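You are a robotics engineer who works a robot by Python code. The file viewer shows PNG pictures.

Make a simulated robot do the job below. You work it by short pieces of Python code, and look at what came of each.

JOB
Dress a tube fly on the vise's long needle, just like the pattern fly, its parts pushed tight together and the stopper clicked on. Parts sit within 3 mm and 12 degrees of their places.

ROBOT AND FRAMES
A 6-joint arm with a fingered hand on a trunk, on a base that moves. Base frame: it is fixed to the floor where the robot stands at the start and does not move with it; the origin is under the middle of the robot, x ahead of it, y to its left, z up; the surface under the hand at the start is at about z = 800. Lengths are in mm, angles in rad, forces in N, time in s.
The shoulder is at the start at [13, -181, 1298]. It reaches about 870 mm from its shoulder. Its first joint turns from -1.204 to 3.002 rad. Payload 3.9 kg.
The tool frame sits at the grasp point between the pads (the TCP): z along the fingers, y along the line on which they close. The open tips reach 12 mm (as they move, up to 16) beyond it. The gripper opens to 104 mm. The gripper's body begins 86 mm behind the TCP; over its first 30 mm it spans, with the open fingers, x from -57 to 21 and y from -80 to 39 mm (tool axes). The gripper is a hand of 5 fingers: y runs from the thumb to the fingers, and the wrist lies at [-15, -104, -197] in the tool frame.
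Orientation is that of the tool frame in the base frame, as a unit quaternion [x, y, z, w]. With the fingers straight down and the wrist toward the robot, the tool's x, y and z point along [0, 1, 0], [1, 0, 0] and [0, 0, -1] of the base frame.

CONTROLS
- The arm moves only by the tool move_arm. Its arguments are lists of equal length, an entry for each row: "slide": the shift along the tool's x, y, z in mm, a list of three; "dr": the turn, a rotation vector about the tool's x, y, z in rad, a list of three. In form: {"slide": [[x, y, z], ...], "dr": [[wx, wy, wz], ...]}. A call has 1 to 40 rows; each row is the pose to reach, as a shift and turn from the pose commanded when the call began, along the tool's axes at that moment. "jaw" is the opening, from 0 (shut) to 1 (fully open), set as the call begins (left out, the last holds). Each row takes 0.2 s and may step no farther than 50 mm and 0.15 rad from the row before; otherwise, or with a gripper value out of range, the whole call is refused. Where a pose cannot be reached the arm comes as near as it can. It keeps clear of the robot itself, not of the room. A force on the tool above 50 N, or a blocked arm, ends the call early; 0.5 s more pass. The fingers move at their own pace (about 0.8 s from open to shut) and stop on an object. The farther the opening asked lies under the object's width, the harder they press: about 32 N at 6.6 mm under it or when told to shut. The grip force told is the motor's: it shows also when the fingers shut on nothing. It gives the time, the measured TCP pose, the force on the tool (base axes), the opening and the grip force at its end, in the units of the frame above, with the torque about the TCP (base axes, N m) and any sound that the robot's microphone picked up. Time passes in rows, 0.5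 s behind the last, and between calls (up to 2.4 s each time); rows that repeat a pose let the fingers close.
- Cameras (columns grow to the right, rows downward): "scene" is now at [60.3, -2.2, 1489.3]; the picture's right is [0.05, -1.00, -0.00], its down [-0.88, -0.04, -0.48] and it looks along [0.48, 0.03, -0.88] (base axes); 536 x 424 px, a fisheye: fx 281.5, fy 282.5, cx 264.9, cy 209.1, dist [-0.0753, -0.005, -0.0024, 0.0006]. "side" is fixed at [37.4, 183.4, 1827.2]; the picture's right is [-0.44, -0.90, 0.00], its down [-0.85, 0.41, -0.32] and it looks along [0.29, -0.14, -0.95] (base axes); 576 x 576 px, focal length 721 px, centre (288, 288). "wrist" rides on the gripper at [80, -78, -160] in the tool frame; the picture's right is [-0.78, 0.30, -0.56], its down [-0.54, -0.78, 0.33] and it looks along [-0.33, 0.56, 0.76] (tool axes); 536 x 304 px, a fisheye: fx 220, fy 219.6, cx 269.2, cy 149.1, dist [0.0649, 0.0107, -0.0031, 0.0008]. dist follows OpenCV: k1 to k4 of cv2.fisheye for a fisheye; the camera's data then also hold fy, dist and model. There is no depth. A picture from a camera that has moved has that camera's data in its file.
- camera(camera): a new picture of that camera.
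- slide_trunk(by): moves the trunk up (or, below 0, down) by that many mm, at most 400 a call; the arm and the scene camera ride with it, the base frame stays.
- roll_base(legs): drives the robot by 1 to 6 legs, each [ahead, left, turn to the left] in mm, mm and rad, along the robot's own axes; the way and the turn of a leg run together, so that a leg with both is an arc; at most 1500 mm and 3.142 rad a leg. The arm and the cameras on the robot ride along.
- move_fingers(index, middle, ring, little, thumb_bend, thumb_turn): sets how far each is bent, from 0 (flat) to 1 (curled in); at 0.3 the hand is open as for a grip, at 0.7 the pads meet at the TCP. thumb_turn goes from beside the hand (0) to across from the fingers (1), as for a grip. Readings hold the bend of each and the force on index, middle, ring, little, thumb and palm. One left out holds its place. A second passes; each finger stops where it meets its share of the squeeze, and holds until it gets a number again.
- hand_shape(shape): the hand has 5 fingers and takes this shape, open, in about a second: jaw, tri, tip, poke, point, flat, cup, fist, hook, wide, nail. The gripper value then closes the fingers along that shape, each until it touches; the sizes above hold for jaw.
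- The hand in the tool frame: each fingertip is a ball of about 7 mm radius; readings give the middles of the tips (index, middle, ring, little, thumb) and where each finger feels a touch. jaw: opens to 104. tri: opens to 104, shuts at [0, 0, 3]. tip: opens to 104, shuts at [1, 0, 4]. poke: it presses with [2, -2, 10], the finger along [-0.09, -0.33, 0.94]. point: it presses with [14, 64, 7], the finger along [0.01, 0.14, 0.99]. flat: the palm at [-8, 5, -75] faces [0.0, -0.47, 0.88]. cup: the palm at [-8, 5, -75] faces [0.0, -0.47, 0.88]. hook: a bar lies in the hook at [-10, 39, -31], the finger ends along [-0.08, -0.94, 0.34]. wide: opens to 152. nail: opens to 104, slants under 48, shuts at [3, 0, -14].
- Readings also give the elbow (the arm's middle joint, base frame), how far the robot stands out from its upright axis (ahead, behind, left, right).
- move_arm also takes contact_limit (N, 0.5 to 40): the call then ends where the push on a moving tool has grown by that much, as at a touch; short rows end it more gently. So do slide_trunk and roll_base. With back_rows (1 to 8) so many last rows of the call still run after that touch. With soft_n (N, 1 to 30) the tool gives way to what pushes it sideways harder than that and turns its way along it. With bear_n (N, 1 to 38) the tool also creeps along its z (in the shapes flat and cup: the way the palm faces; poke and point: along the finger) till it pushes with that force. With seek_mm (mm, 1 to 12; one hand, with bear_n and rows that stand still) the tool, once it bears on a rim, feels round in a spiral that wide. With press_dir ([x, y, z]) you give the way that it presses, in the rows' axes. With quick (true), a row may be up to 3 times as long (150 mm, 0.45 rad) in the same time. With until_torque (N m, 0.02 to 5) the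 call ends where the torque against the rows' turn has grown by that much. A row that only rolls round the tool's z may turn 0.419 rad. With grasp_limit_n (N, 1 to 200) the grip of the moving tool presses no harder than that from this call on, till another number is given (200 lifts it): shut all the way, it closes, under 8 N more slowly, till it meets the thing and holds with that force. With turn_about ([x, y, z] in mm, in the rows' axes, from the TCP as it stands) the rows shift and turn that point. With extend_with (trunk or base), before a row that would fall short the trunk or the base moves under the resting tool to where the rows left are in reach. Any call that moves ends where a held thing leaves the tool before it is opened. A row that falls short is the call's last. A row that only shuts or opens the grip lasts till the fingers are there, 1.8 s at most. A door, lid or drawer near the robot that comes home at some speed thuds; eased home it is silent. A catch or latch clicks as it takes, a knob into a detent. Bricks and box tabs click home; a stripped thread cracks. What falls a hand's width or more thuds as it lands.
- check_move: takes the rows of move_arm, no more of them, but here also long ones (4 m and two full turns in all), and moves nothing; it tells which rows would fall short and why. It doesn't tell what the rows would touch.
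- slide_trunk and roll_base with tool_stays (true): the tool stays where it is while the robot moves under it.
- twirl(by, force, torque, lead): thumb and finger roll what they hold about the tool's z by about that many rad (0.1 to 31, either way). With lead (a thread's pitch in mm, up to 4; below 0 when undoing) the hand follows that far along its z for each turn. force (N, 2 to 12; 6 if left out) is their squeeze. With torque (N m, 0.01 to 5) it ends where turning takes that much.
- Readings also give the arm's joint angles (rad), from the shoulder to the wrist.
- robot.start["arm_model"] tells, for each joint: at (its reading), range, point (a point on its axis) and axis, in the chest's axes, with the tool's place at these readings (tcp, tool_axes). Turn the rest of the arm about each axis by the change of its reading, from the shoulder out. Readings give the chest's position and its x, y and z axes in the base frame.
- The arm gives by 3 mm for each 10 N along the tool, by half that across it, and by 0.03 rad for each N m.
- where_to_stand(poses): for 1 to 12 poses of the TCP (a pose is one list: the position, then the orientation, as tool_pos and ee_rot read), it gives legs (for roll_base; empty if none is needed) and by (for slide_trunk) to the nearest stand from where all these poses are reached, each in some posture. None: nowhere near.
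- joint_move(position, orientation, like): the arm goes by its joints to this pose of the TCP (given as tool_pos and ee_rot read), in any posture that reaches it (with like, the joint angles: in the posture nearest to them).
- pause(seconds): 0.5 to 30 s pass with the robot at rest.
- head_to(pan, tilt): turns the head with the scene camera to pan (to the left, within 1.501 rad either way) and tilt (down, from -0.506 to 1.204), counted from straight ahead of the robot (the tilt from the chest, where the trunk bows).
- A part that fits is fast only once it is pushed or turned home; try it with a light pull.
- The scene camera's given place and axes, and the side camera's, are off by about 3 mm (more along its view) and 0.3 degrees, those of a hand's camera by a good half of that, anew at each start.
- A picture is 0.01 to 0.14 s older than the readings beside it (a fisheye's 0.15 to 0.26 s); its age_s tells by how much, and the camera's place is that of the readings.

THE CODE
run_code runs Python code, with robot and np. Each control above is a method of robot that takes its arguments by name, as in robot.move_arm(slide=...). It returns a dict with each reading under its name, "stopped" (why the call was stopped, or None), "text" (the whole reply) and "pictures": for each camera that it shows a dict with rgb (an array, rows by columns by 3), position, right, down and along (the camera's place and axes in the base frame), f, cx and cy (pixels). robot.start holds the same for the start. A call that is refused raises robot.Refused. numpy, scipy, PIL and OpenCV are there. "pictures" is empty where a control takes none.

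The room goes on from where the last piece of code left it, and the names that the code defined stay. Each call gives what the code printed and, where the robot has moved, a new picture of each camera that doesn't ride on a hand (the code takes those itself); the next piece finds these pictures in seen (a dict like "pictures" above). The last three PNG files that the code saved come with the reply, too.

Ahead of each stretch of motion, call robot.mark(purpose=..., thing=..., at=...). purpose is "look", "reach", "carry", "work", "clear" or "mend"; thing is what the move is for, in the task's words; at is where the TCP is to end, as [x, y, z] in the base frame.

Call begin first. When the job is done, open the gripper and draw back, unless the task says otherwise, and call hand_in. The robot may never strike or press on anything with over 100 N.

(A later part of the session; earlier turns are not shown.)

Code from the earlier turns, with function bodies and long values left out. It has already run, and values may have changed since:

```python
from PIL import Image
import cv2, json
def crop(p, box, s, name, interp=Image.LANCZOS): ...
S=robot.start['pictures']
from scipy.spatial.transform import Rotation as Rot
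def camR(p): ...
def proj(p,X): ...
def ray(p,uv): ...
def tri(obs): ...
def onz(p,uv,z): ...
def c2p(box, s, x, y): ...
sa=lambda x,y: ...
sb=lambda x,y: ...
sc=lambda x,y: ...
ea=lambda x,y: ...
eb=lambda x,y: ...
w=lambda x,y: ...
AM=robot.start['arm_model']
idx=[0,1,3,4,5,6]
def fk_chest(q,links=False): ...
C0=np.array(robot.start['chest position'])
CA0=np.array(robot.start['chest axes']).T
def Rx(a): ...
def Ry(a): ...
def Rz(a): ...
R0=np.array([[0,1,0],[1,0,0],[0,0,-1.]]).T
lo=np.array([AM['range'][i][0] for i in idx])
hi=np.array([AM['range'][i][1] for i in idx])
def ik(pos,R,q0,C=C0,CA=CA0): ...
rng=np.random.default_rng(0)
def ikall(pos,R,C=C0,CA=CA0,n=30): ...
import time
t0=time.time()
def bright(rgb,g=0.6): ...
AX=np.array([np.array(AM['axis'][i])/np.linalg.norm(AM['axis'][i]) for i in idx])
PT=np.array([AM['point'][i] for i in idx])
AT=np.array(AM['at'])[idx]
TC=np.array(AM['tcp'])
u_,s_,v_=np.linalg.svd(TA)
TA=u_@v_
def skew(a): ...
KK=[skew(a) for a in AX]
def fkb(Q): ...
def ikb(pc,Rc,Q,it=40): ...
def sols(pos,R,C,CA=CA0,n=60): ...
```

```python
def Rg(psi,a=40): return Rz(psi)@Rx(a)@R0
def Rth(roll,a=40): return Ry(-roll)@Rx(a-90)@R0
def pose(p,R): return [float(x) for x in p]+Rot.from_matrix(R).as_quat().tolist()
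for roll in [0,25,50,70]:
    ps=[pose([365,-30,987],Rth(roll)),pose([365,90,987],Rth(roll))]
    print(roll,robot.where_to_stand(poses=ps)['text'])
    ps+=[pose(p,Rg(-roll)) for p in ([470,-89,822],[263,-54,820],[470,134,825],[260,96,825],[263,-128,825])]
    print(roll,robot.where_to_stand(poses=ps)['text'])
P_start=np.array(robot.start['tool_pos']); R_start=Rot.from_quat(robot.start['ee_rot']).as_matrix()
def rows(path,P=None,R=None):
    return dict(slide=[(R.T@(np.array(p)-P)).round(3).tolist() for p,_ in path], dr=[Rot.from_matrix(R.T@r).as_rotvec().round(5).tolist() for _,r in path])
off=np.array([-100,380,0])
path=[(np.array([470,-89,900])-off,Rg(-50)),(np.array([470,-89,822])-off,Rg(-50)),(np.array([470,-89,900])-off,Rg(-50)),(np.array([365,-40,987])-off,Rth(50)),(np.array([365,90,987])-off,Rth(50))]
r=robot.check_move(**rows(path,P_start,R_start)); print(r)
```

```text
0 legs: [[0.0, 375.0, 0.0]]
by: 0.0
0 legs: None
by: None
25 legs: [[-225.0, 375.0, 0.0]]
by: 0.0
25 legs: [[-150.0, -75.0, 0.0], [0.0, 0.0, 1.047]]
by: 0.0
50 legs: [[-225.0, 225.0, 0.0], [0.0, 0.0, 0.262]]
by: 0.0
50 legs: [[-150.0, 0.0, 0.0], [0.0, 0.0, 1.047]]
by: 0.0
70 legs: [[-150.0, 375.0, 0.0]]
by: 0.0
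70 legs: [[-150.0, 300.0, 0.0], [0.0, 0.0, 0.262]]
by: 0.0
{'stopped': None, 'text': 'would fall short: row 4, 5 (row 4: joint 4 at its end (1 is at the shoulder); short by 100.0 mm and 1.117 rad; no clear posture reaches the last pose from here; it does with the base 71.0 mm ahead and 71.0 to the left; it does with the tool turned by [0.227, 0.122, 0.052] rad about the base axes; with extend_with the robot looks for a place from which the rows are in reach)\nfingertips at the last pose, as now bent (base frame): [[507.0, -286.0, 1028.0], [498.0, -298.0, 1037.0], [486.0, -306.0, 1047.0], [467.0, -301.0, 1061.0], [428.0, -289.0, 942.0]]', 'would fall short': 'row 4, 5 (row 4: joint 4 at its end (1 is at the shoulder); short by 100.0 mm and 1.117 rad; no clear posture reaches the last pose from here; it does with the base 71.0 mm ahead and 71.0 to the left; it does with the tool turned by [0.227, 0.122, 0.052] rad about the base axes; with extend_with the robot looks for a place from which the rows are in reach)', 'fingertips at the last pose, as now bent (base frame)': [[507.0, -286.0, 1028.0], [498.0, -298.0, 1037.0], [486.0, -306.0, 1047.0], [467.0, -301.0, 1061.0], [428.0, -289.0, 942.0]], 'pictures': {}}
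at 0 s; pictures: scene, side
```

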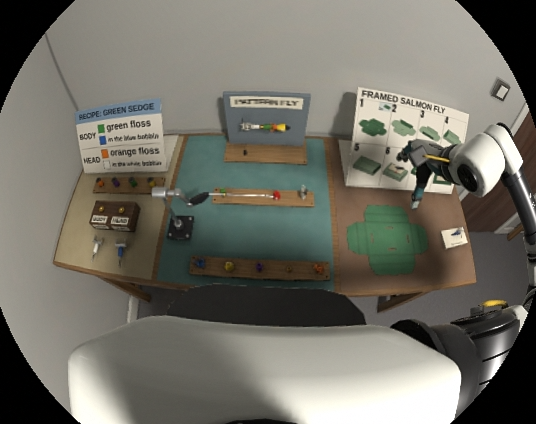

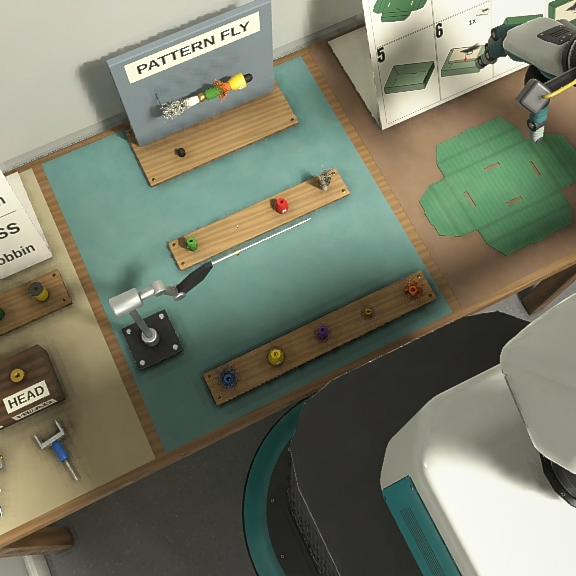

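```python
def chest(bx,by,h,dz=0):
    Rb=Rz(h); return np.array([bx,by,dz])+Rb@C0, Rb@CA0
def clear(Ps,T):
    # rough clearance of upper arm, forearm from torso (chest frame): rounded box
    sh=Ps[:,1]; el=Ps[:,2]; wr=Ps[:,4]
    pts=np.stack([sh+(el-sh)*t for t in (0.6,0.8,1)]+[el+(wr-el)*t for t in (.25,.5,.75,1)],1)
    c=np.array([20,0,-500.]); hs=np.array([110,120,500.])
    d=np.maximum(np.abs(pts-c)-hs,0); return (np.linalg.norm(d,axis=2)-70-50).min(1)
parts={'tail':[470,-89,822],'gold':[263,-54,818],'green':[471,134,825],'orange':[263,-128,823],'yellow':[262,96,825]}
def evalposes(L,C,CA,seed):
    pc=np.array([CA.T@(np.array(p)-C) for p,_ in L]); Rc=np.array([CA.T@R for _,R in L])
    Q,e,J=ikb(pc,Rc,np.array(seed,float),it=25)
    T,Rt,Ps,As=fkb(Q)
    m=np.minimum(Q-lo,hi-Q).min(1); cl=clear(Ps,T); sv=np.linalg.svd(J,compute_uv=False)[:,-1]
    return Q,e,m,cl,sv
res=[]
t0=time.time()
rolls=[0,15,30,45,60,75]; psis=[0,-15,-30,-45,-60,-75,-90]
for bx in [0,-75,-150,-225]:
  for by in [100,200,300,380,450]:
    for h in [-30,-15,0,15,30]:
        C,CA=chest(bx,by,h)
        L=[([365,y,987],Rth(r)) for r in rolls for y in (-40,90)]
        sd=[[-.3,.4,1.9,-1.3,-.9,1.0]]*len(L)
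        G=[(p,Rg(ps)) for p in parts.values() for ps in psis]
        sd+=[[0,.5,1.6,0,-.9,.5]]*len(G)
        Q,e,m,cl,sv=evalposes(L+G,C,CA,sd)
        sc_=np.where((e<1)&(Q[:,4]<0),np.minimum(np.minimum(m/0.3,cl/50),sv/40),-5)
        th=sc_[:len(L)].reshape(-1,2).min(1); g=sc_[len(L):].reshape(5,-1)
        res.append((min(th.max(),g.max(1).min()),bx,by,h,th.round(1),g.max(1).round(1),g[4].round(1)))
res.sort(key=lambda r:-r[0])
for r in res[:25]: print(round(r[0],2),*r[1:])
print(time.time()-t0)
```

```text
0.39 -150 450 15 [0.2 0.3 0.3 0.4 0.4 0.3] [1.1 0.7 1.1 0.8 1.2] [-5.  -5.  -5.   0.2  1.2  0.7  0.1]
0.26 -225 450 30 [-5.  -5.  -5.   0.5  1.3  1. ] [0.6 0.3 1.2 0.7 0.5] [-5.  -5.  -0.3 -0.  -0.3  0.2  0.5]
0.11 -225 380 30 [-5.  -5.   0.4  0.7  0.6  0.5] [1.4 0.1 1.1 0.4 0.9] [-5.  -5.   0.5  0.   0.9  0.8  0.3]
-0.13 -225 300 30 [-0.2 -0.2 -0.2 -0.2 -0.2 -0.1] [1.3 0.5 1.1 0.1 0.9] [-5.   0.3  0.7  0.9  0.2 -0.3 -0.7]
-0.19 -75 450 15 [-5.  -5.  -5.   0.5  0.4  0.3] [ 1.4 -0.1  1.2 -0.2  0.7] [-5.  -5.  -0.3  0.1  0.2  0.7  0.1]
-0.24 0 450 0 [-1.6 -1.4 -1.  -0.5 -0.2 -0.3] [1.1 1.1 1.  0.4 0.7] [-5.  -5.  -5.  -0.4  0.7  0.1 -0.7]
-0.32 -225 380 15 [-0.7 -0.7 -0.6 -0.5 -0.3 -0.3] [0.7 1.3 0.6 1.3 1.2] [ 0.9  0.9  1.2  0.8  0.2 -0.3 -0.7]
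-0.33 -150 450 30 [-5.  -5.  -5.  -5.   0.8  1. ] [ 1.  -0.3  1.5 -0.2  0.1] [-5.  -5.  -5.  -0.8 -0.1 -0.3  0.1]
-0.34 -150 300 30 [-0.4 -0.6 -0.6 -0.5 -0.4 -0.3] [1.3 0.2 1.2 0.1 0.6] [-5.   0.4  0.5  0.6 -0.1 -0.8 -1.2]
-0.35 -150 380 15 [-0.8 -0.8 -0.7 -0.5 -0.4 -0.4] [1.1 1.  1.  0.5 1. ] [ 0.2  0.5  0.4  1.   0.3 -0.4 -0.9]
-0.4 -75 450 0 [-1.5 -1.4 -1.1 -0.7 -0.4 -0.4] [0.9 1.2 0.6 1.2 1. ] [ 1.   0.6  0.9  1.   0.5 -0.2 -0.8]
-0.43 -75 380 15 [-1.1 -1.1 -0.9 -0.7 -0.5 -0.4] [1.3 0.3 1.3 0.  0.7] [-5.  -5.   0.1  0.7  0.3 -0.5 -1.1]
-0.43 -150 380 30 [-5.  -5.  -5.   0.6  0.5  0.4] [ 1.   0.1  1.3 -0.4  0.5] [-5.  -1.2 -0.4 -0.2  0.4  0.5 -0. ]
-0.52 -150 450 0 [-1.4 -1.3 -1.1 -0.8 -0.6 -0.5] [0.4 1.2 0.2 1.2 1.5] [ 1.5  1.1  1.2  0.7  0.1 -0.4 -0.9]
-0.65 -75 300 30 [-5.  -5.  -1.1 -1.  -0.8 -0.7] [ 0.6 -0.1  1.1 -0.2  0.3] [-5.  -0.2 -0.1  0.3 -0.6 -1.4 -1.9]
-0.66 0 450 30 [-5.  -5.  -5.  -5.  -0.6  0.2] [-0.  -0.7  0.7 -0.4 -0.4] [-5.  -1.4 -1.3 -1.1 -0.8 -0.5 -0.4]
-0.72 0 380 30 [-5.  -5.  -5.  -0.6 -0.4 -0.2] [ 0.2 -0.6  1.  -0.7 -0.4] [-5.  -3.5 -0.9 -0.7 -0.4 -0.4 -1. ]
-0.72 0 380 15 [-5.  -5.  -1.2 -0.9 -0.8 -0.7] [ 1.3 -0.2  1.2 -0.5  0.3] [-5.  -5.  -0.3 -0.3  0.3 -0.7 -1.4]
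-0.83 -75 450 30 [-5.  -5.  -5.  -5.  -0.1  0.8] [ 0.4 -0.8  1.2 -0.1 -0.1] [-5.  -1.5 -1.3 -1.  -0.5 -0.3 -0.1]
-0.92 -75 380 30 [-5.  -5.  -5.  -0.3  0.3  0.2] [ 0.7 -0.2  1.3 -0.9  0.1] [-5.  -1.1 -0.7 -0.3  0.   0.1 -0.5]
-0.94 -225 200 30 [-1.3 -1.4 -1.4 -1.2 -1.1 -0.9] [1.2 1.  0.7 0.8 1.2] [ 1.2  0.6  0.  -0.6 -1.2 -1.8 -2.1]
-0.98 -225 300 15 [-1.5 -1.6 -1.6 -1.3 -1.1 -1. ] [0.9 1.2 0.4 1.3 1.3] [ 1.3  0.9  0.3 -0.3 -0.9 -1.4 -1.9]
-1.16 -150 380 0 [-2.2 -2.4 -2.4 -1.8 -1.4 -1.2] [0.6 1.3 0.1 1.2 1.2] [ 1.2  0.9  0.4 -0.2 -0.9 -1.5 -2.2]
-1.17 0 450 15 [-5.  -5.  -5.  -5.   0.4  0.3] [ 0.9 -0.3  1.2 -1.2  0.3] [-5.  -5.  -2.2 -0.6 -0.2  0.3 -0.1]
-1.2 0 450 -15 [-2.4 -2.4 -2.4 -1.6 -1.2 -1.2] [ 0.6  1.4 -0.2  1.2  1.6] [ 1.6  1.2  1.2  0.5 -0.2 -1.  -1.8]
6.226300954818726
at 0 s; pictures: none, as the robot has not moved
```

```python
t0=time.time()
data=[]
for k in range(400):
    if time.time()-t0>50: break
    q=np.array([rng.uniform(-.7,.6),rng.uniform(-.35,.6),rng.uniform(1.2,2.3),rng.uniform(-2.3,0.5),rng.uniform(-1.4,-.6),rng.uniform(-.5,2)])
    T,Rt,Ps,As=fkb(q[None])
    pos=C0+CA0@T[0]; R=CA0@Rt[0]
    s=[x for x,m in sols(pos,R,C0) if m>-0.03]
    if len(s)!=1: continue
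    r=robot.where_to_stand(poses=[pose(pos,R)])
    ok=(r['legs'] is not None and len(r['legs'])==0 and r['by']==0)
    data.append((q,ok,Ps[0],T[0],clear(Ps,T)[0]))
print(len(data))
for q,ok,Ps,T,cl in sorted(data,key=lambda d:d[4]): print(ok,round(cl),q,'el',Ps[2].round(),'wr',Ps[4].round())
```

```text
54
False -120 [-0.37 -0.24  1.27 -0.35 -0.87  1.9 ] el [ -50.  -98. -309.] wr [ 179. -132. -514.]
False -120 [-0.03 -0.19  2.26 -1.58 -0.97  1.61] el [  61. -114. -324.] wr [ 280. -154. -116.]
False -120 [-0.26 -0.32  2.28 -1.62 -1.39  0.84] el [ -12.  -75. -310.] wr [ 244. -141. -159.]
False -120 [-0.64 -0.31  2.01 -1.98 -1.08 -0.06] el [-125.  -77. -269.] wr [ 177. -100. -305.]
False -120 [-0.62 -0.28  2.27 -2.27 -0.82 -0.36] el [-120.  -88. -276.] wr [ 183. -106. -231.]
False -120 [-0.09 -0.2   1.78 -0.52 -1.22 -0.4 ] el [  41. -111. -324.] wr [ 341. -177. -297.]
False -120 [-0.21 -0.21  1.7  -1.67 -1.23  0.45] el [   1. -107. -321.] wr [ 306. -116. -316.]
False -120 [ 0.11 -0.32  1.22 -1.48 -0.89  0.52] el [ 105.  -74. -308.] wr [ 406.  -55. -348.]
False -120 [-0.69 -0.33  1.94 -2.14 -0.79  0.79] el [-136.  -69. -259.] wr [ 161.  -80. -331.]
False -120 [ 0.18 -0.3   1.28 -0.23 -1.07  1.43] el [ 127.  -81. -304.] wr [ 429. -109. -365.]
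False -120 [ 0.13 -0.29  1.26 -2.11 -1.16 -0.43] el [ 110.  -84. -310.] wr [ 411.  -34. -331.]
False -120 [-0.49 -0.2   2.29 -1.54 -0.94  1.67] el [ -85. -113. -299.] wr [ 200. -158. -202.]
False -120 [ 0.15 -0.2   1.84 -0.42 -0.76  0.82] el [ 117. -113. -315.] wr [ 398. -183. -209.]
False -120 [-0.41 -0.25  1.95 -2.01 -1.24  0.57] el [ -61.  -97. -305.] wr [ 243. -104. -287.]
False -115 [-0.49 -0.16  1.46 -0.17 -1.22  1.21] el [ -86. -125. -302.] wr [ 149. -178. -496.]
False -114 [ 0.21 -0.17  1.59  0.3  -1.1   0.04] el [ 136. -121. -312.] wr [ 444. -172. -300.]
False -109 [-0.5  -0.14  2.2  -1.57 -0.76  1.6 ] el [ -90. -131. -301.] wr [ 205. -160. -232.]
False -92 [-0.19 -0.09  1.37 -0.49 -1.07  0.68] el [   8. -148. -328.] wr [ 288. -197. -447.]
True -83 [ 0.3  -0.08  1.6  -0.4  -0.81 -0.12] el [ 166. -150. -305.] wr [ 456. -207. -217.]
True -83 [ 0.58 -0.19  1.49 -0.34 -0.63  1.21] el [ 244. -114. -253.] wr [ 519. -164. -124.]
True -82 [ 0.2  -0.06  1.65 -0.1  -0.97  1.4 ] el [ 136. -157. -316.] wr [ 434. -219. -257.]
False -73 [-0.19 -0.03  1.59 -0.52 -0.78  0.65] el [   6. -167. -329.] wr [ 305. -221. -381.]
False -71 [-0.58 -0.03  2.23 -1.51 -0.64  0.83] el [-117. -168. -291.] wr [ 183. -178. -237.]
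True -70 [ 0.21 -0.03  1.35 -0.59 -0.84  1.52] el [ 137. -169. -316.] wr [ 440. -219. -315.]
True -70 [ 0.26 -0.03  1.55 -1.5  -0.69  0.41] el [ 154. -168. -310.] wr [ 440. -173. -207.]
True -68 [ 0.04 -0.02  2.3  -1.42 -0.99  1.61] el [  84. -172. -328.] wr [ 280. -184.  -95.]
True -68 [ 0.41 -0.03  2.21 -1.39 -1.35  1.93] el [ 200. -168. -289.] wr [ 323. -184.  -11.]
True -68 [ 0.04 -0.02  1.75 -0.5  -0.67  1.37] el [  84. -172. -328.] wr [ 380. -227. -262.]
True -67 [ 0.42 -0.02  2.25 -1.85 -1.08  0.48] el [ 203. -170. -288.] wr [ 313. -157.   -4.]
False -66 [-0.3  -0.01  1.64 -0.25 -0.77  0.02] el [ -29. -174. -323.] wr [ 262. -234. -407.]
True -63 [ 0.48 -0.01  1.38 -2.23 -0.9   0.37] el [ 220. -173. -278.] wr [ 505. -134. -173.]
False -62 [-0.32  0.    1.7  -0.6  -0.96  1.17] el [ -37. -179. -322.] wr [ 261. -230. -376.]
False -60 [ 0.54 -0.02  1.37 -0.09 -1.   -0.48] el [ 237. -171. -266.] wr [ 531. -231. -187.]
False -57 [-0.64  0.03  1.24 -0.35 -1.1  -0.42] el [-135. -187. -281.] wr [  28. -249. -536.]
True -53 [ 0.15  0.05  2.19 -0.66 -1.26  1.08] el [ 118. -194. -321.] wr [ 329. -233. -102.]
True -53 [-0.58  0.05  2.18 -1.39 -0.88  1.11] el [-115. -194. -292.] wr [ 187. -195. -251.]
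True -50 [-0.24  0.06  1.94 -0.13 -0.91  1.29] el [ -10. -198. -326.] wr [ 294. -254. -307.]
True -45 [-0.01  0.09  1.57 -0.49 -1.06  0.27] el [  67. -208. -328.] wr [ 370. -263. -326.]
True -43 [ 0.18  0.1   2.15 -1.64 -0.7   1.68] el [ 127. -211. -317.] wr [ 326. -187.  -87.]
True -21 [-0.08  0.21  1.41 -0.12 -1.21 -0.19] el [  42. -248. -323.] wr [ 333. -323. -402.]
True -9 [-0.54  0.28  1.43 -0.86 -0.95  0.15] el [ -97. -268. -287.] wr [ 155. -315. -454.]
True -5 [-0.39  0.3   1.8  -0.55 -1.05 -0.32] el [ -53. -274. -302.] wr [ 251. -304. -337.]
False 2 [-0.44  0.33  1.29 -0.11 -1.22  0.34] el [ -68. -286. -293.] wr [ 156. -379. -487.]
True 8 [ 0.5   0.36  2.24 -1.51 -1.01  1.27] el [ 215. -295. -255.] wr [ 310. -222.   25.]
True 16 [ 0.35  0.41  2.19 -1.57 -0.72  1.49] el [ 173. -308. -273.] wr [ 324. -228.  -20.]
False 16 [-0.41  0.41  1.26 -0.3  -0.61 -0.28] el [ -53. -309. -289.] wr [ 180. -405. -468.]
True 18 [-0.11  0.42  1.6  -0.2  -1.07  0.2 ] el [  36. -313. -301.] wr [ 339. -372. -319.]
True 22 [ 0.55  0.43  1.77  0.36 -1.16  0.15] el [ 223. -316. -238.] wr [ 467. -364.  -49.]
True 26 [-0.57  0.46  1.89 -0.32 -0.7   1.76] el [ -94. -326. -264.] wr [ 207. -341. -334.]
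True 30 [-0.06  0.48  2.25 -1.81 -1.21 -0.02] el [  51. -332. -292.] wr [ 278. -218. -123.]
True 34 [-0.05  0.51  2.2  -1.39 -0.84  1.88] el [  56. -339. -288.] wr [ 291. -249. -115.]
True 36 [-0.2   0.52  1.6  -0.17 -1.04 -0.21] el [  11. -342. -285.] wr [ 312. -400. -326.]
True 41 [ 0.15  0.55  1.41 -1.1  -1.37  0.23] el [ 112. -351. -272.] wr [ 412. -387. -231.]
False 48 [-0.28  0.59  1.33  0.37 -0.9   0.2 ] el [  -8. -363. -270.] wr [ 243. -480. -415.]
at 0 s; pictures: scene, side
```

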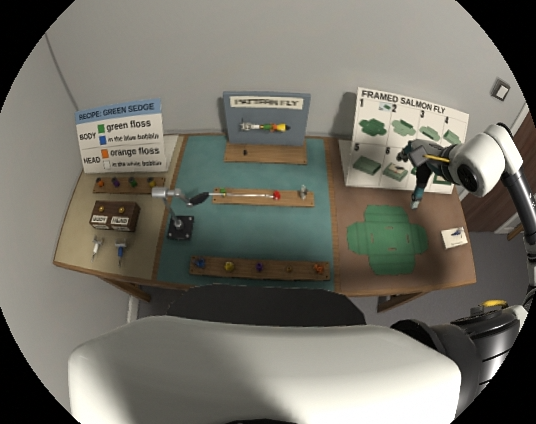

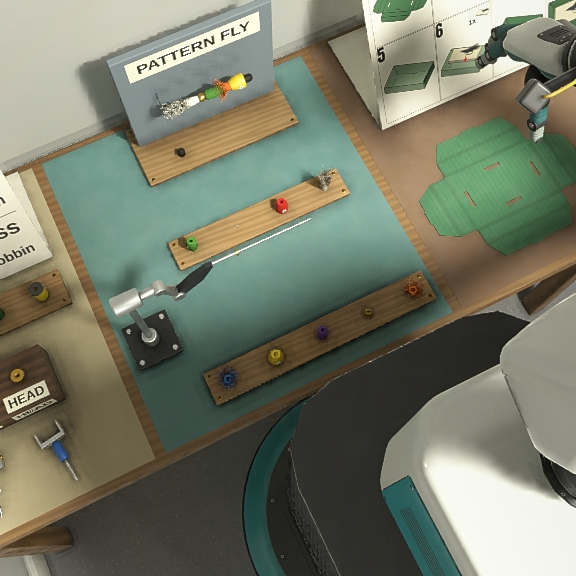

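```python
_clear=clear
def clear2(Ps,T): return _clear(Ps,T)+60
clear=clear2 if clear.__name__=='clear' else clear
def clear(Ps,T):
    sh=Ps[:,1]; el=Ps[:,2]; wr=Ps[:,4]
    pts=np.stack([sh+(el-sh)*t for t in (0.8,1)]+[el+(wr-el)*t for t in (.25,.5,.75,1)],1)
    c=np.array([20,0,-500.]); hs=np.array([110,120,500.])
    d=np.maximum(np.abs(pts-c)-hs,0); return (np.linalg.norm(d,axis=2)-60).min(1)
res=[]
t0=time.time()
for dz in [0,-60]:
 for bx in [0,-50,-100,-150,-200]:
  for by in [250,300,350,400,450]:
    for h in [-10,0,10,20,30]:
        C,CA=chest(bx,by,h,dz)
        L=[([365,y,987],Rth(r)) for r in rolls for y in (-40,90)]
        sd=[[-.3,.4,1.9,-1.3,-.9,1.0]]*len(L)
        G=[(p,Rg(ps)) for p in parts.values() for ps in psis]
        sd+=[[0,.5,1.6,0,-.9,.5]]*len(G)
        Q,e,m,cl,sv=evalposes(L+G,C,CA,sd)
        sc_=np.where((e<1)&(Q[:,4]<0),np.minimum(np.minimum(m/0.3,cl/40),sv/40),-5)
        th=sc_[:len(L)].reshape(-1,2).min(1); g=sc_[len(L):].reshape(5,-1)
        res.append((min(th.max(),g.max(1).min()),bx,by,h,dz,th.round(1),g.max(1).round(1),g[4].round(1)))
res.sort(key=lambda r:-r[0])
for r in res[:30]: print(round(r[0],2),*r[1:])
print(time.time()-t0)
```

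```text
1.3 -200 400 10 -60 [0.7 0.4 0.5 0.9 1.3 1.4] [1.7 1.9 1.9 1.3 1.7] [0.9 0.8 1.2 1.6 1.7 1.6 0.7]
1.29 -100 450 0 0 [-0.4 -0.2  0.2  0.8  1.2  1.3] [1.4 1.8 1.6 1.6 1.5] [1.2 0.8 1.1 1.4 1.5 1.5 0.6]
1.25 -150 450 0 -60 [ 0.  -0.3 -0.   0.5  1.   1.3] [1.6 2.1 1.8 1.9 1.7] [1.4 1.  1.3 1.7 1.6 1.6 0.5]
1.02 -200 450 10 -60 [1.6 1.5 1.7 1.6 1.7 1.8] [1.4 1.5 1.9 1.  1.9] [0.9 0.4 0.5 1.  1.6 1.9 1.9]
1.01 -100 450 0 -60 [-0.4 -0.4 -0.1  0.6  1.2  1.4] [1.9 1.6 1.9 1.  1.4] [0.7 0.4 0.5 0.9 1.4 1.4 0.7]
0.98 -150 400 10 0 [0.3 0.3 0.5 0.9 1.2 1.3] [1.6 1.5 1.7 1.  1.5] [0.7 0.8 1.  1.2 1.5 1.3 0.5]
0.84 -200 400 10 0 [0.5 0.4 0.6 1.  1.2 1.3] [0.8 1.9 1.5 1.6 1.7] [1.1 1.  1.3 1.6 1.7 1.3 0.6]
0.83 -50 450 0 0 [-0.5 -0.3  0.3  1.   1.3  1.4] [1.7 1.3 1.8 0.8 1.5] [0.8 0.3 0.6 0.6 1.1 1.5 0.7]
0.78 -200 300 20 0 [ 0.  -0.1  0.   0.3  0.6  0.8] [1.8 1.5 1.6 0.9 1.5] [ 0.9  1.3  1.4  1.5  1.1  0.2 -0.5]
0.77 -150 400 10 -60 [0.3 0.2 0.4 0.8 1.3 1.5] [2.1 1.3 2.1 0.8 1.4] [-5.  -5.   0.2  1.   1.4  1.4  0.5]
0.71 -200 350 20 0 [1.  1.  1.1 1.3 1.5 1.5] [1.6 1.1 1.7 0.7 1.7] [0.4 0.7 0.8 1.3 1.7 1.4 0.6]
0.71 -150 450 0 0 [-0.2 -0.2  0.2  0.7  1.1  1.2] [0.7 1.8 1.5 1.7 1.7] [1.5 1.1 1.3 1.7 1.7 1.3 0.5]
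0.69 -150 450 10 0 [1.4 1.5 1.7 1.7 1.8 1.9] [1.3 1.1 1.6 0.7 1.8] [0.9 0.3 0.4 0.7 1.3 1.8 1.7]
0.66 -50 450 0 -60 [-0.6 -0.5 -0.1  0.8  1.4  1.5] [2.1 0.9 2.1 0.7 1.1] [-5.  -5.  -5.  -0.2  0.9  1.1  0.8]
0.6 -200 350 10 -60 [ 0.  -0.6 -0.6 -0.1  0.3  0.6] [1.8 2.2 1.9 1.7 1.6] [ 1.1  1.4  1.6  1.5  1.3  0.2 -0.7]
0.59 -200 450 20 0 [0.9 0.8 1.2 1.8 1.9 1.8] [0.8 0.6 1.9 0.7 1.5] [-5.  -5.  -5.  -0.   1.2  1.5  1.5]
0.58 -200 350 10 0 [-0.3 -0.6 -0.4  0.1  0.4  0.6] [1.2 2.1 1.5 1.8 1.8] [ 1.2  1.3  1.7  1.8  1.1  0.2 -0.5]
0.57 -200 400 20 0 [1.4 1.4 1.7 2.  2.  2. ] [1.4 0.6 1.8 0.6 2. ] [ 0.5 -5.  -0.1  0.9  1.6  2.   1.7]
0.56 -100 450 10 0 [1.  0.9 1.2 1.8 2.  2. ] [1.7 0.6 1.7 0.6 1.7] [-5.  -5.  -5.   0.3  1.1  1.6  1.7]
0.54 0 450 -10 -60 [-1.5 -1.5 -1.5 -0.8  0.4  0.5] [2.1 1.4 2.1 1.  1. ] [ 0.6  0.3  0.3  0.6  1.   1.  -0.3]
0.51 -50 450 -10 0 [-1.5 -1.5 -1.5 -0.2  0.3  0.5] [1.4 1.7 1.8 1.6 1.8] [ 1.6  1.2  1.3  1.8  1.7  0.6 -0.4]
0.5 0 450 -10 0 [-1.5 -1.5 -1.5  0.1  0.5  0.5] [1.6 1.6 1.8 1.4 1.5] [ 1.3  0.8  1.1  1.5  1.3  1.  -0.1]
0.48 -50 450 -10 -60 [-1.5 -1.5 -1.5 -1.1  0.2  0.5] [1.9 1.9 1.9 1.7 1.4] [ 1.4  1.   1.3  1.2  1.1  0.7 -0.7]
0.47 -150 350 10 -60 [-0.7 -1.3 -1.1 -0.5  0.1  0.5] [2.1 1.8 2.1 0.8 1.3] [ 0.7  0.9  1.3  1.2  1.3 -0.  -1.1]
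0.46 -150 350 10 0 [-0.9 -1.1 -0.7 -0.1  0.3  0.5] [1.7 1.9 1.7 1.3 1.6] [ 1.   1.2  1.6  1.6  1.   0.1 -0.8]
0.4 -150 400 0 0 [-1.1 -1.5 -1.1 -0.3  0.2  0.4] [1.1 1.9 1.4 1.8 1.9] [ 1.5  1.4  1.6  1.9  1.1  0.1 -0.7]
0.39 0 450 0 0 [-0.6 -0.3  0.4  1.1  1.2  1.3] [1.8 1.1 1.9 0.4 1.2] [-5.  -5.  -5.  -0.4  0.7  1.2  0.9]
0.38 -150 300 20 0 [-0.5 -0.6 -0.4  0.   0.3  0.6] [2.1 1.2 1.7 0.4 1.3] [ 0.8  1.   1.   1.3  0.8 -0.2 -1. ]
0.38 -100 400 10 0 [0.1 0.1 0.4 0.9 1.2 1.3] [1.8 1.  1.8 0.4 1.3] [0.3 0.5 0.  0.8 1.3 1.3 0.4]
0.37 -150 400 0 -60 [-0.6 -1.4 -1.5 -0.7  0.1  0.4] [1.8 2.2 1.8 2.  1.5] [ 1.4  1.4  1.5  1.5  1.4  0.1 -1. ]
14.87382435798645
at 0 s; pictures: none, as the robot has not moved
```

```python
def avgpic(cam,n=6):
    ps=[robot.camera(camera=cam)['pictures'][cam] for i in range(n)]
    p=dict(ps[-1]); p['f32']=np.mean([q['rgb'].astype(np.float32) for q in ps],0); p['rgb']=p['f32'].round().astype(np.uint8); return p
side0=avgpic('side'); scene0=avgpic('scene'); wrist0=avgpic('wrist')
def montage(items,name,cols=4,size=300,g=0.7,interp=cv2.INTER_CUBIC):
    ims=[]
    for p,(u,v),h in items:
        s=size/(2*h); M=np.array([[1/s,0,u-h+.5/s],[0,1/s,v-h+.5/s]])
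        im=cv2.warpAffine(p['rgb'],M,(size,size),flags=interp|cv2.WARP_INVERSE_MAP); ims.append(bright(im,g))
    while len(ims)%cols: ims.append(np.zeros_like(ims[0]))
    Image.fromarray(np.vstack([np.hstack(ims[i:i+cols]) for i in range(0,len(ims),cols)])).save(name)
montage([(side0,uv,14) for uv in [(181,152),(191,244),(281,205),(325,180),(228,378),(276,356),(322,332),(368,311),(412,290),(240,83),(217,91),(195,99)]],'a.png')
montage([(wrist0,uv,14) for uv in [(115,30),(48,55),(100,96),(132,111),(45,201),(82,226),(163,17),(148,8)]],'b.png')
```

```text
at 0 s; pictures: a.png, b.png
```

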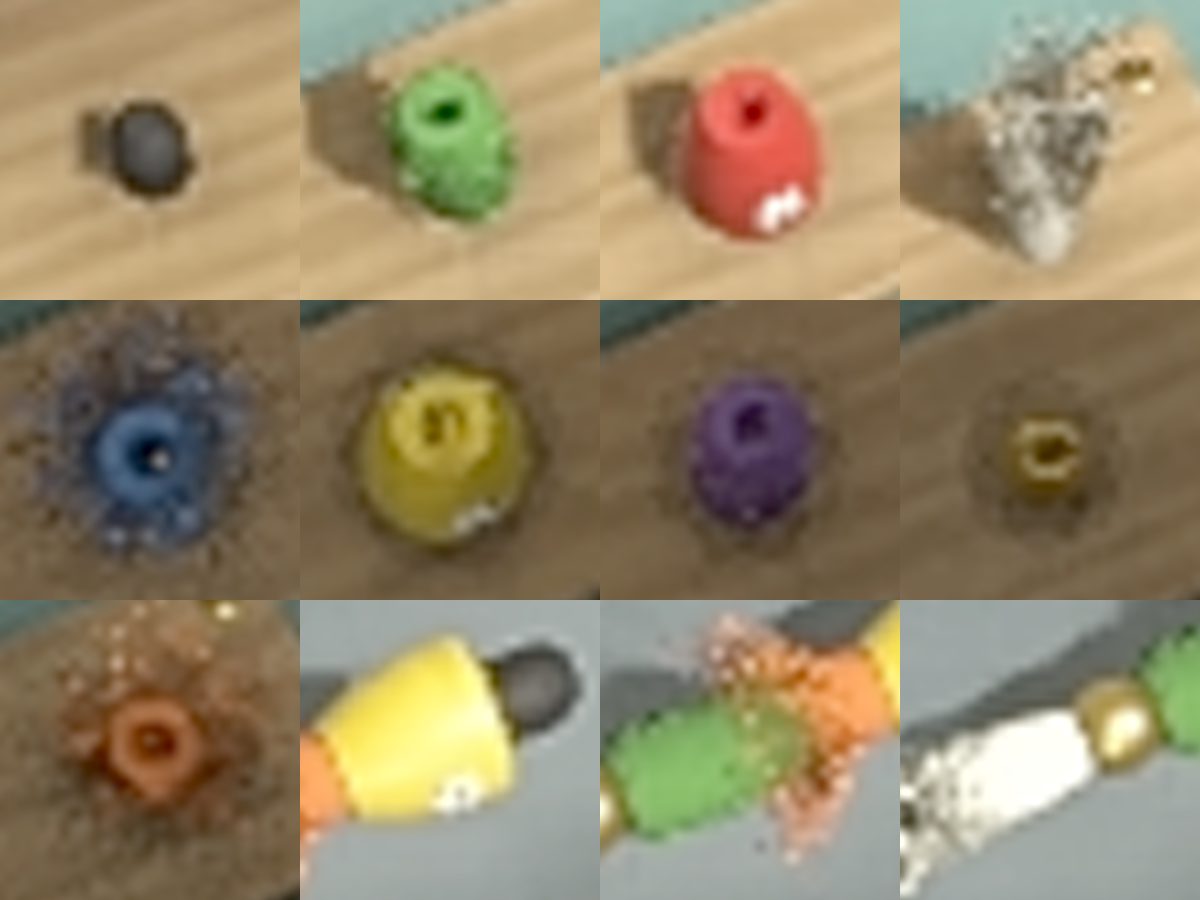

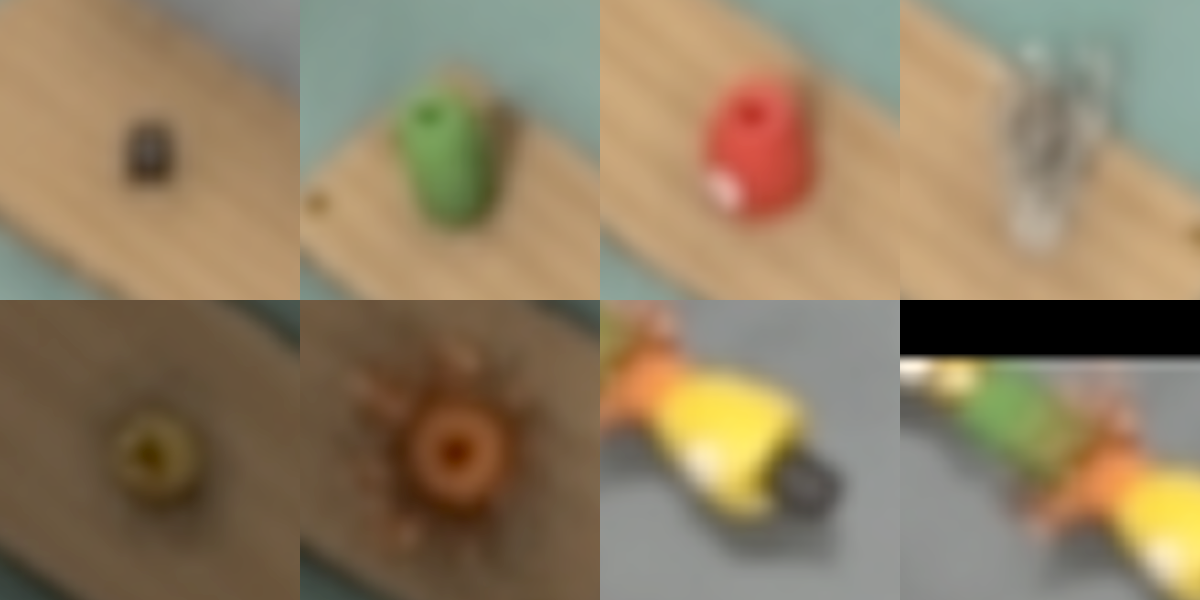

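```python
robot.mark(purpose='look',thing='floor to the left of the robot',at=robot.start['tool_pos'])
r=robot.head_to(pan=1.5,tilt=0.95)
print(r['text']); print(r['pictures'].keys())
p=robot.camera(camera='scene')['pictures']['scene']
im=cv2.resize(bright(p['rgb']),None,fx=2,fy=2,interpolation=cv2.INTER_CUBIC)
for t in np.linspace(0,2*np.pi,60):
    uv=proj(p,[-150+284*np.cos(t),410+284*np.sin(t),0]); cv2.circle(im,tuple(int(x) for x in uv*2),2,(255,0,0),-1)
Image.fromarray(im).save('a.png')
```

```text
time: 2.0
tool_pos: [374.0, -283.0, 1066.6]
ee_rot: [0.707, 0.707, 0.0, -0.001]
force: [0.8, 0.1, 0.8]
moment: [-0.01, 0.01, -0.01]
grip_width: 103.5
grip_force: 0.0
shape: jaw
bend: [0.3, 0.3, 0.3, 0.3, 0.3, 0.97]
finger forces: [0.0, 0.0, 0.0, 0.0, 0.1, 0.1]
fingertips: [[5.0, 58.7, 2.8], [-11.5, 59.0, 3.8], [-27.9, 58.7, -0.4], [-43.3, 57.0, -19.7], [0.2, -58.6, 1.7]]
joint angles: [0.112, 1.339, 0.0, 2.248, -2.093, 1.286, -2.454]
elbow: [48.3, -501.5, 1225.5]
trunk travel left (down, up): [-400.0, 57.0]
robot x, y, heading: [-0.6, -1.6, 0.002]
stands out: [449.0, 284.0, 284.0, 584.0]
chest position: [-28.0, -4.4, 1297.0]
chest axes: [[1.0, 0.0, -0.0098], [0.0, 1.0, 0.0036], [0.0098, -0.0036, 0.9999]]
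head pan, tilt: [1.501, 0.948]
dict_keys([])
at 2 s; pictures: scene, side, a.png
```

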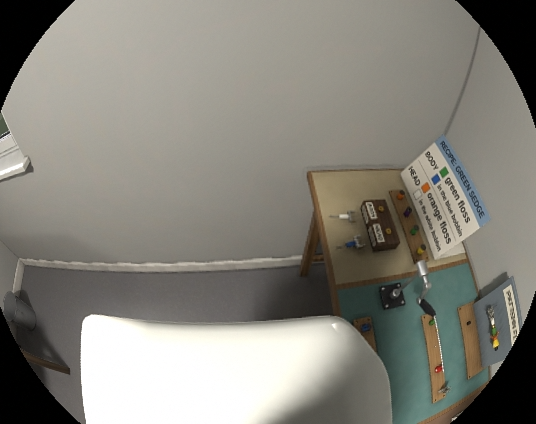

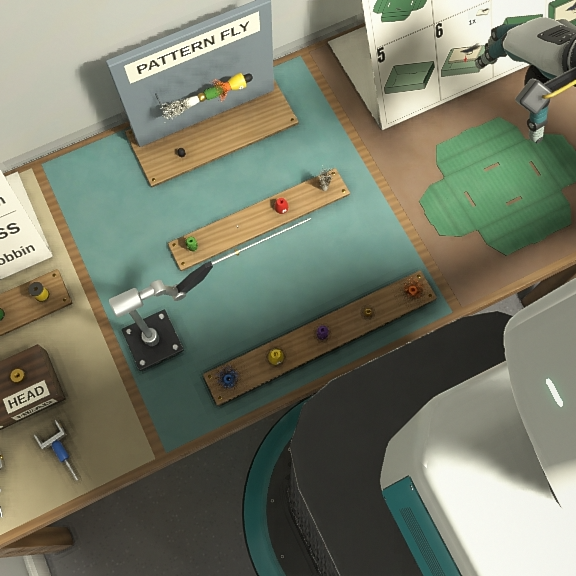

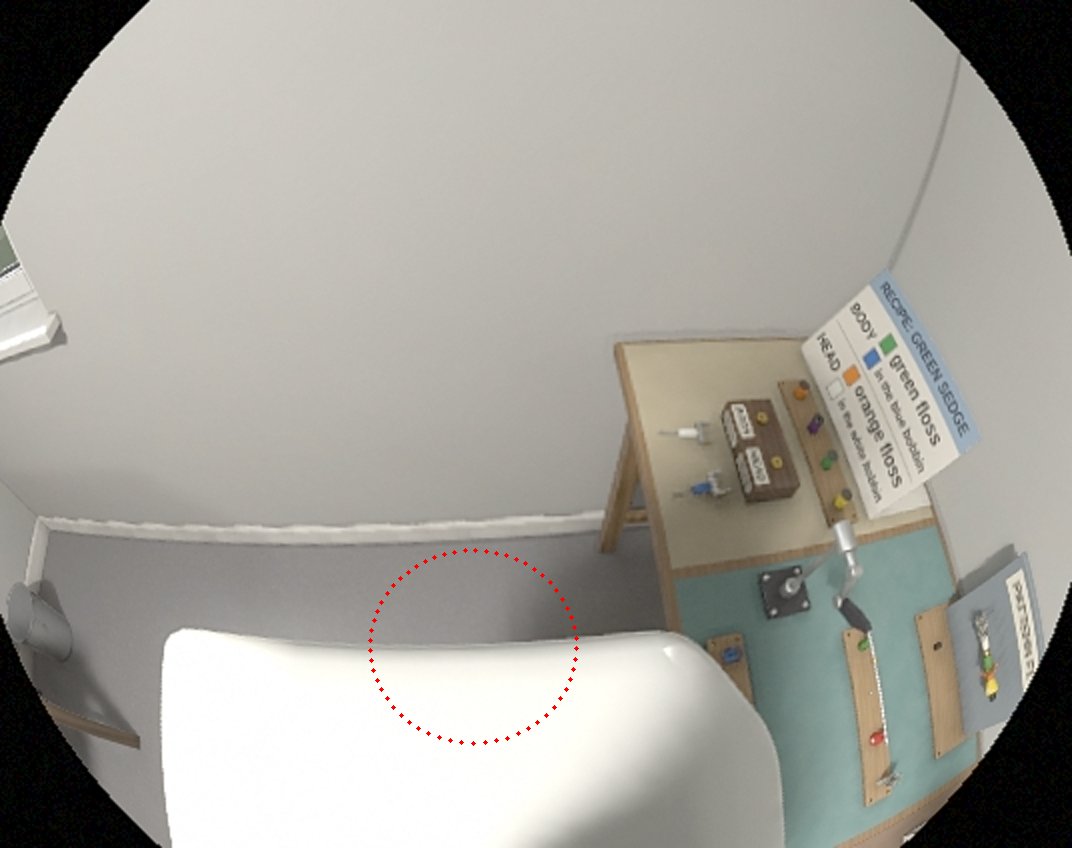

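```python
scene1=p
for uv in [(400,545),(470,543),(540,538),(607,551)]: print(onz(p,(uv[0]/2,uv[1]/2),0))
res=[]
rolls=[30,40,50,60,70]; psis=[-15,-30,-40,-50,-60,-70,-80]
for dz in [0,-50]:
 for bx in [-150,-180,-210,-240]:
  for by in [300,325,350]:
    for h in [10,13,16,19,22,25]:
        C,CA=chest(bx,by,h,dz)
        L=[([365,y,987],Rth(r)) for r in rolls for y in (-40,90)]
        sd=[[-.3,.4,1.9,-1.3,-.9,1.0]]*len(L)
        G=[(p_,Rg(ps)) for p_ in parts.values() for ps in psis]
        sd+=[[0,.5,1.6,0,-.9,.5]]*len(G)
        Q,e,m,cl,sv=evalposes(L+G,C,CA,sd)
        sc_=np.where((e<1)&(Q[:,4]<0),np.minimum(np.minimum(m/0.3,cl/40),sv/40),-5)
        th=sc_[:len(L)].reshape(-1,2).min(1); g=sc_[len(L):].reshape(5,-1)
        res.append((min(th[:4].max(),g.max(1).min()),bx,by,h,dz,th.round(1),g.max(1).round(1),g[4].round(1),g[3].round(1)))
res.sort(key=lambda r:-r[0])
for r in res[:16]: print(round(r[0],2),*r[1:])
```

```text
[-351.9   720.17    0.  ]
[-143.03  718.03   -0.  ]
[ 60.33 720.53   0.  ]
[249.29 662.     0.  ]
1.04 -240 325 19 0 [0.6 0.7 0.9 1.  1.1] [1.2 1.7 1.4 1.1 1.7] [1.2 1.5 1.6 1.7 1.7 1.1 0.6] [-5.  -5.  -5.   0.2  0.5  1.   1.1]
1.02 -210 350 16 0 [0.5 0.7 0.9 1.  1.1] [1.3 1.7 1.5 1.  1.7] [1.1 1.4 1.5 1.6 1.7 1.2 0.7] [-5.  -5.  -5.   0.3  0.   0.8  1. ]
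1.02 -240 350 16 -50 [0.6 0.8 1.  1.1 1.3] [1.6 1.9 1.8 1.  1.9] [1.1 1.6 1.8 1.9 1.9 1.5 0.9] [-5.  -5.  -5.   0.1 -0.2  0.5  1. ]
0.95 -240 350 19 0 [1.  1.2 1.3 1.4 1.5] [1.  1.5 1.5 1.  1.8] [1.  1.3 1.4 1.6 1.8 1.7 1.2] [-5.  -5.  -5.   0.3 -0.   0.7  1. ]
0.87 -240 300 22 0 [0.6 0.7 0.9 1.  1.1] [1.4 1.6 1.5 0.9 1.7] [1.2 1.5 1.5 1.7 1.5 0.9 0.5] [-5.  -5.  -5.   0.4  0.   0.6  0.9]
0.82 -240 350 16 0 [0.6 0.8 1.  1.1 1.2] [0.8 1.9 1.4 1.5 1.8] [1.1 1.5 1.6 1.7 1.8 1.3 0.8] [ 1.   0.4  0.2 -5.   0.7  1.3  1.5]
0.78 -240 350 13 -50 [0.1 0.3 0.6 0.8 0.9] [1.5 2.2 1.8 1.7 1.9] [1.3 1.9 1.9 1.9 1.7 1.1 0.5] [ 1.   0.2 -5.   0.2  0.8  1.3  1.7]
0.74 -210 350 13 0 [0.1 0.3 0.6 0.7 0.8] [1.2 1.9 1.5 1.6 1.7] [1.2 1.6 1.7 1.7 1.5 0.9 0.4] [ 1.2  0.3 -5.  -5.   0.7  1.3  1.6]
0.73 -240 325 16 0 [0.2 0.4 0.6 0.7 0.8] [1.  2.  1.4 1.6 1.7] [1.3 1.7 1.7 1.7 1.3 0.8 0.3] [1.1 0.1 0.  0.3 0.9 1.4 1.6]
0.72 -240 325 16 -50 [0.1 0.3 0.5 0.7 0.9] [1.7 2.1 1.8 1.3 1.9] [1.4 1.9 1.8 1.8 1.5 0.9 0.3] [-5.  -5.  -5.   0.2  0.1  0.9  1.3]
0.72 -210 350 13 -50 [-0.   0.2  0.5  0.7  0.9] [1.8 2.  1.8 1.1 1.7] [1.2 1.7 1.7 1.7 1.7 1.  0.4] [-5.  -5.  -5.  -5.  -0.   0.5  1.1]
0.72 -210 325 19 0 [0.5 0.6 0.8 1.  1. ] [1.5 1.5 1.6 0.7 1.6] [1.1 1.3 1.4 1.6 1.6 1.  0.5] [-5.  -5.  -5.   0.5 -0.5  0.3  0.7]
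0.67 -180 350 13 0 [-0.   0.2  0.5  0.7  0.8] [1.5 1.8 1.6 1.1 1.6] [1.1 1.5 1.5 1.6 1.4 0.8 0.2] [-5.  -5.  -5.   0.3  0.   0.8  1.1]
0.66 -240 300 19 0 [0.2 0.3 0.5 0.7 0.8] [1.3 1.9 1.5 1.3 1.7] [1.4 1.7 1.7 1.7 1.1 0.6 0.1] [-5.  -5.  -5.  -0.1  1.   1.2  1.3]
0.66 -240 300 19 -50 [0.1 0.2 0.5 0.7 0.8] [1.8 2.  1.9 0.9 1.8] [1.5 1.8 1.7 1.8 1.3 0.6 0.1] [-5.  -5.  -5.  -5.  -5.   0.3  0.9]
0.65 -240 350 25 0 [1.9 2.  2.  2.  2. ] [1.3 0.7 1.8 0.6 2. ] [0.3 0.6 1.  1.4 1.8 2.  1.9] [-5.  -5.  -5.   0.6  0.6 -0.1 -0.2]
at 2 s; pictures: none, as the robot has not moved
```

```python
robot.mark(purpose='reach',thing='white tail',at=[374,-283,1066])
r=robot.hand_shape(shape='tip'); print(r['text'])
r=robot.head_to(pan=-0.75,tilt=0.8)
pw=robot.camera(camera='wrist')['pictures']['wrist']; ps_=robot.camera(camera='scene')['pictures']['scene']
crop(bright(pw['rgb'],.8),(0,0,536,304),2.2,'a.png')
uv=proj(ps_,[360,-290,1120]); print(uv)
montage([(ps_,uv,70)],'b.png',cols=1,size=840)
```

```text
time: 2.9
tool_pos: [373.9, -282.9, 1066.6]
ee_rot: [0.707, 0.707, 0.0, -0.001]
force: [-0.6, 0.0, 0.1]
moment: [-0.02, -0.01, 0.03]
grip_width: 97.7
grip_force: 0.1
shape: tip
bend: [0.31, 0.92, 0.92, 0.93, 0.3, 0.97]
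finger forces: [0.0, 0.1, 0.0, 0.0, 0.0, 0.1]
fingertips: [[-0.1, 57.9, 2.7], [-9.2, -2.4, -45.2], [-24.4, -6.6, -50.1], [-36.6, -9.8, -56.4], [0.2, -58.6, 1.7]]
joint angles: [0.112, 1.339, 0.0, 2.248, -2.093, 1.286, -2.452]
elbow: [48.3, -501.5, 1225.5]
trunk travel left (down, up): [-400.0, 57.0]
robot x, y, heading: [-0.6, -1.6, 0.002]
stands out: [440.0, 284.0, 284.0, 584.0]
chest position: [-28.1, -4.4, 1297.0]
chest axes: [[1.0, 0.0, -0.0097], [0.0, 1.0, 0.0036], [0.0097, -0.0036, 0.9999]]
head pan, tilt: [1.501, 0.948]
[242.84 205.03]
at 6 s; pictures: scene, side, a.png, b.png
```

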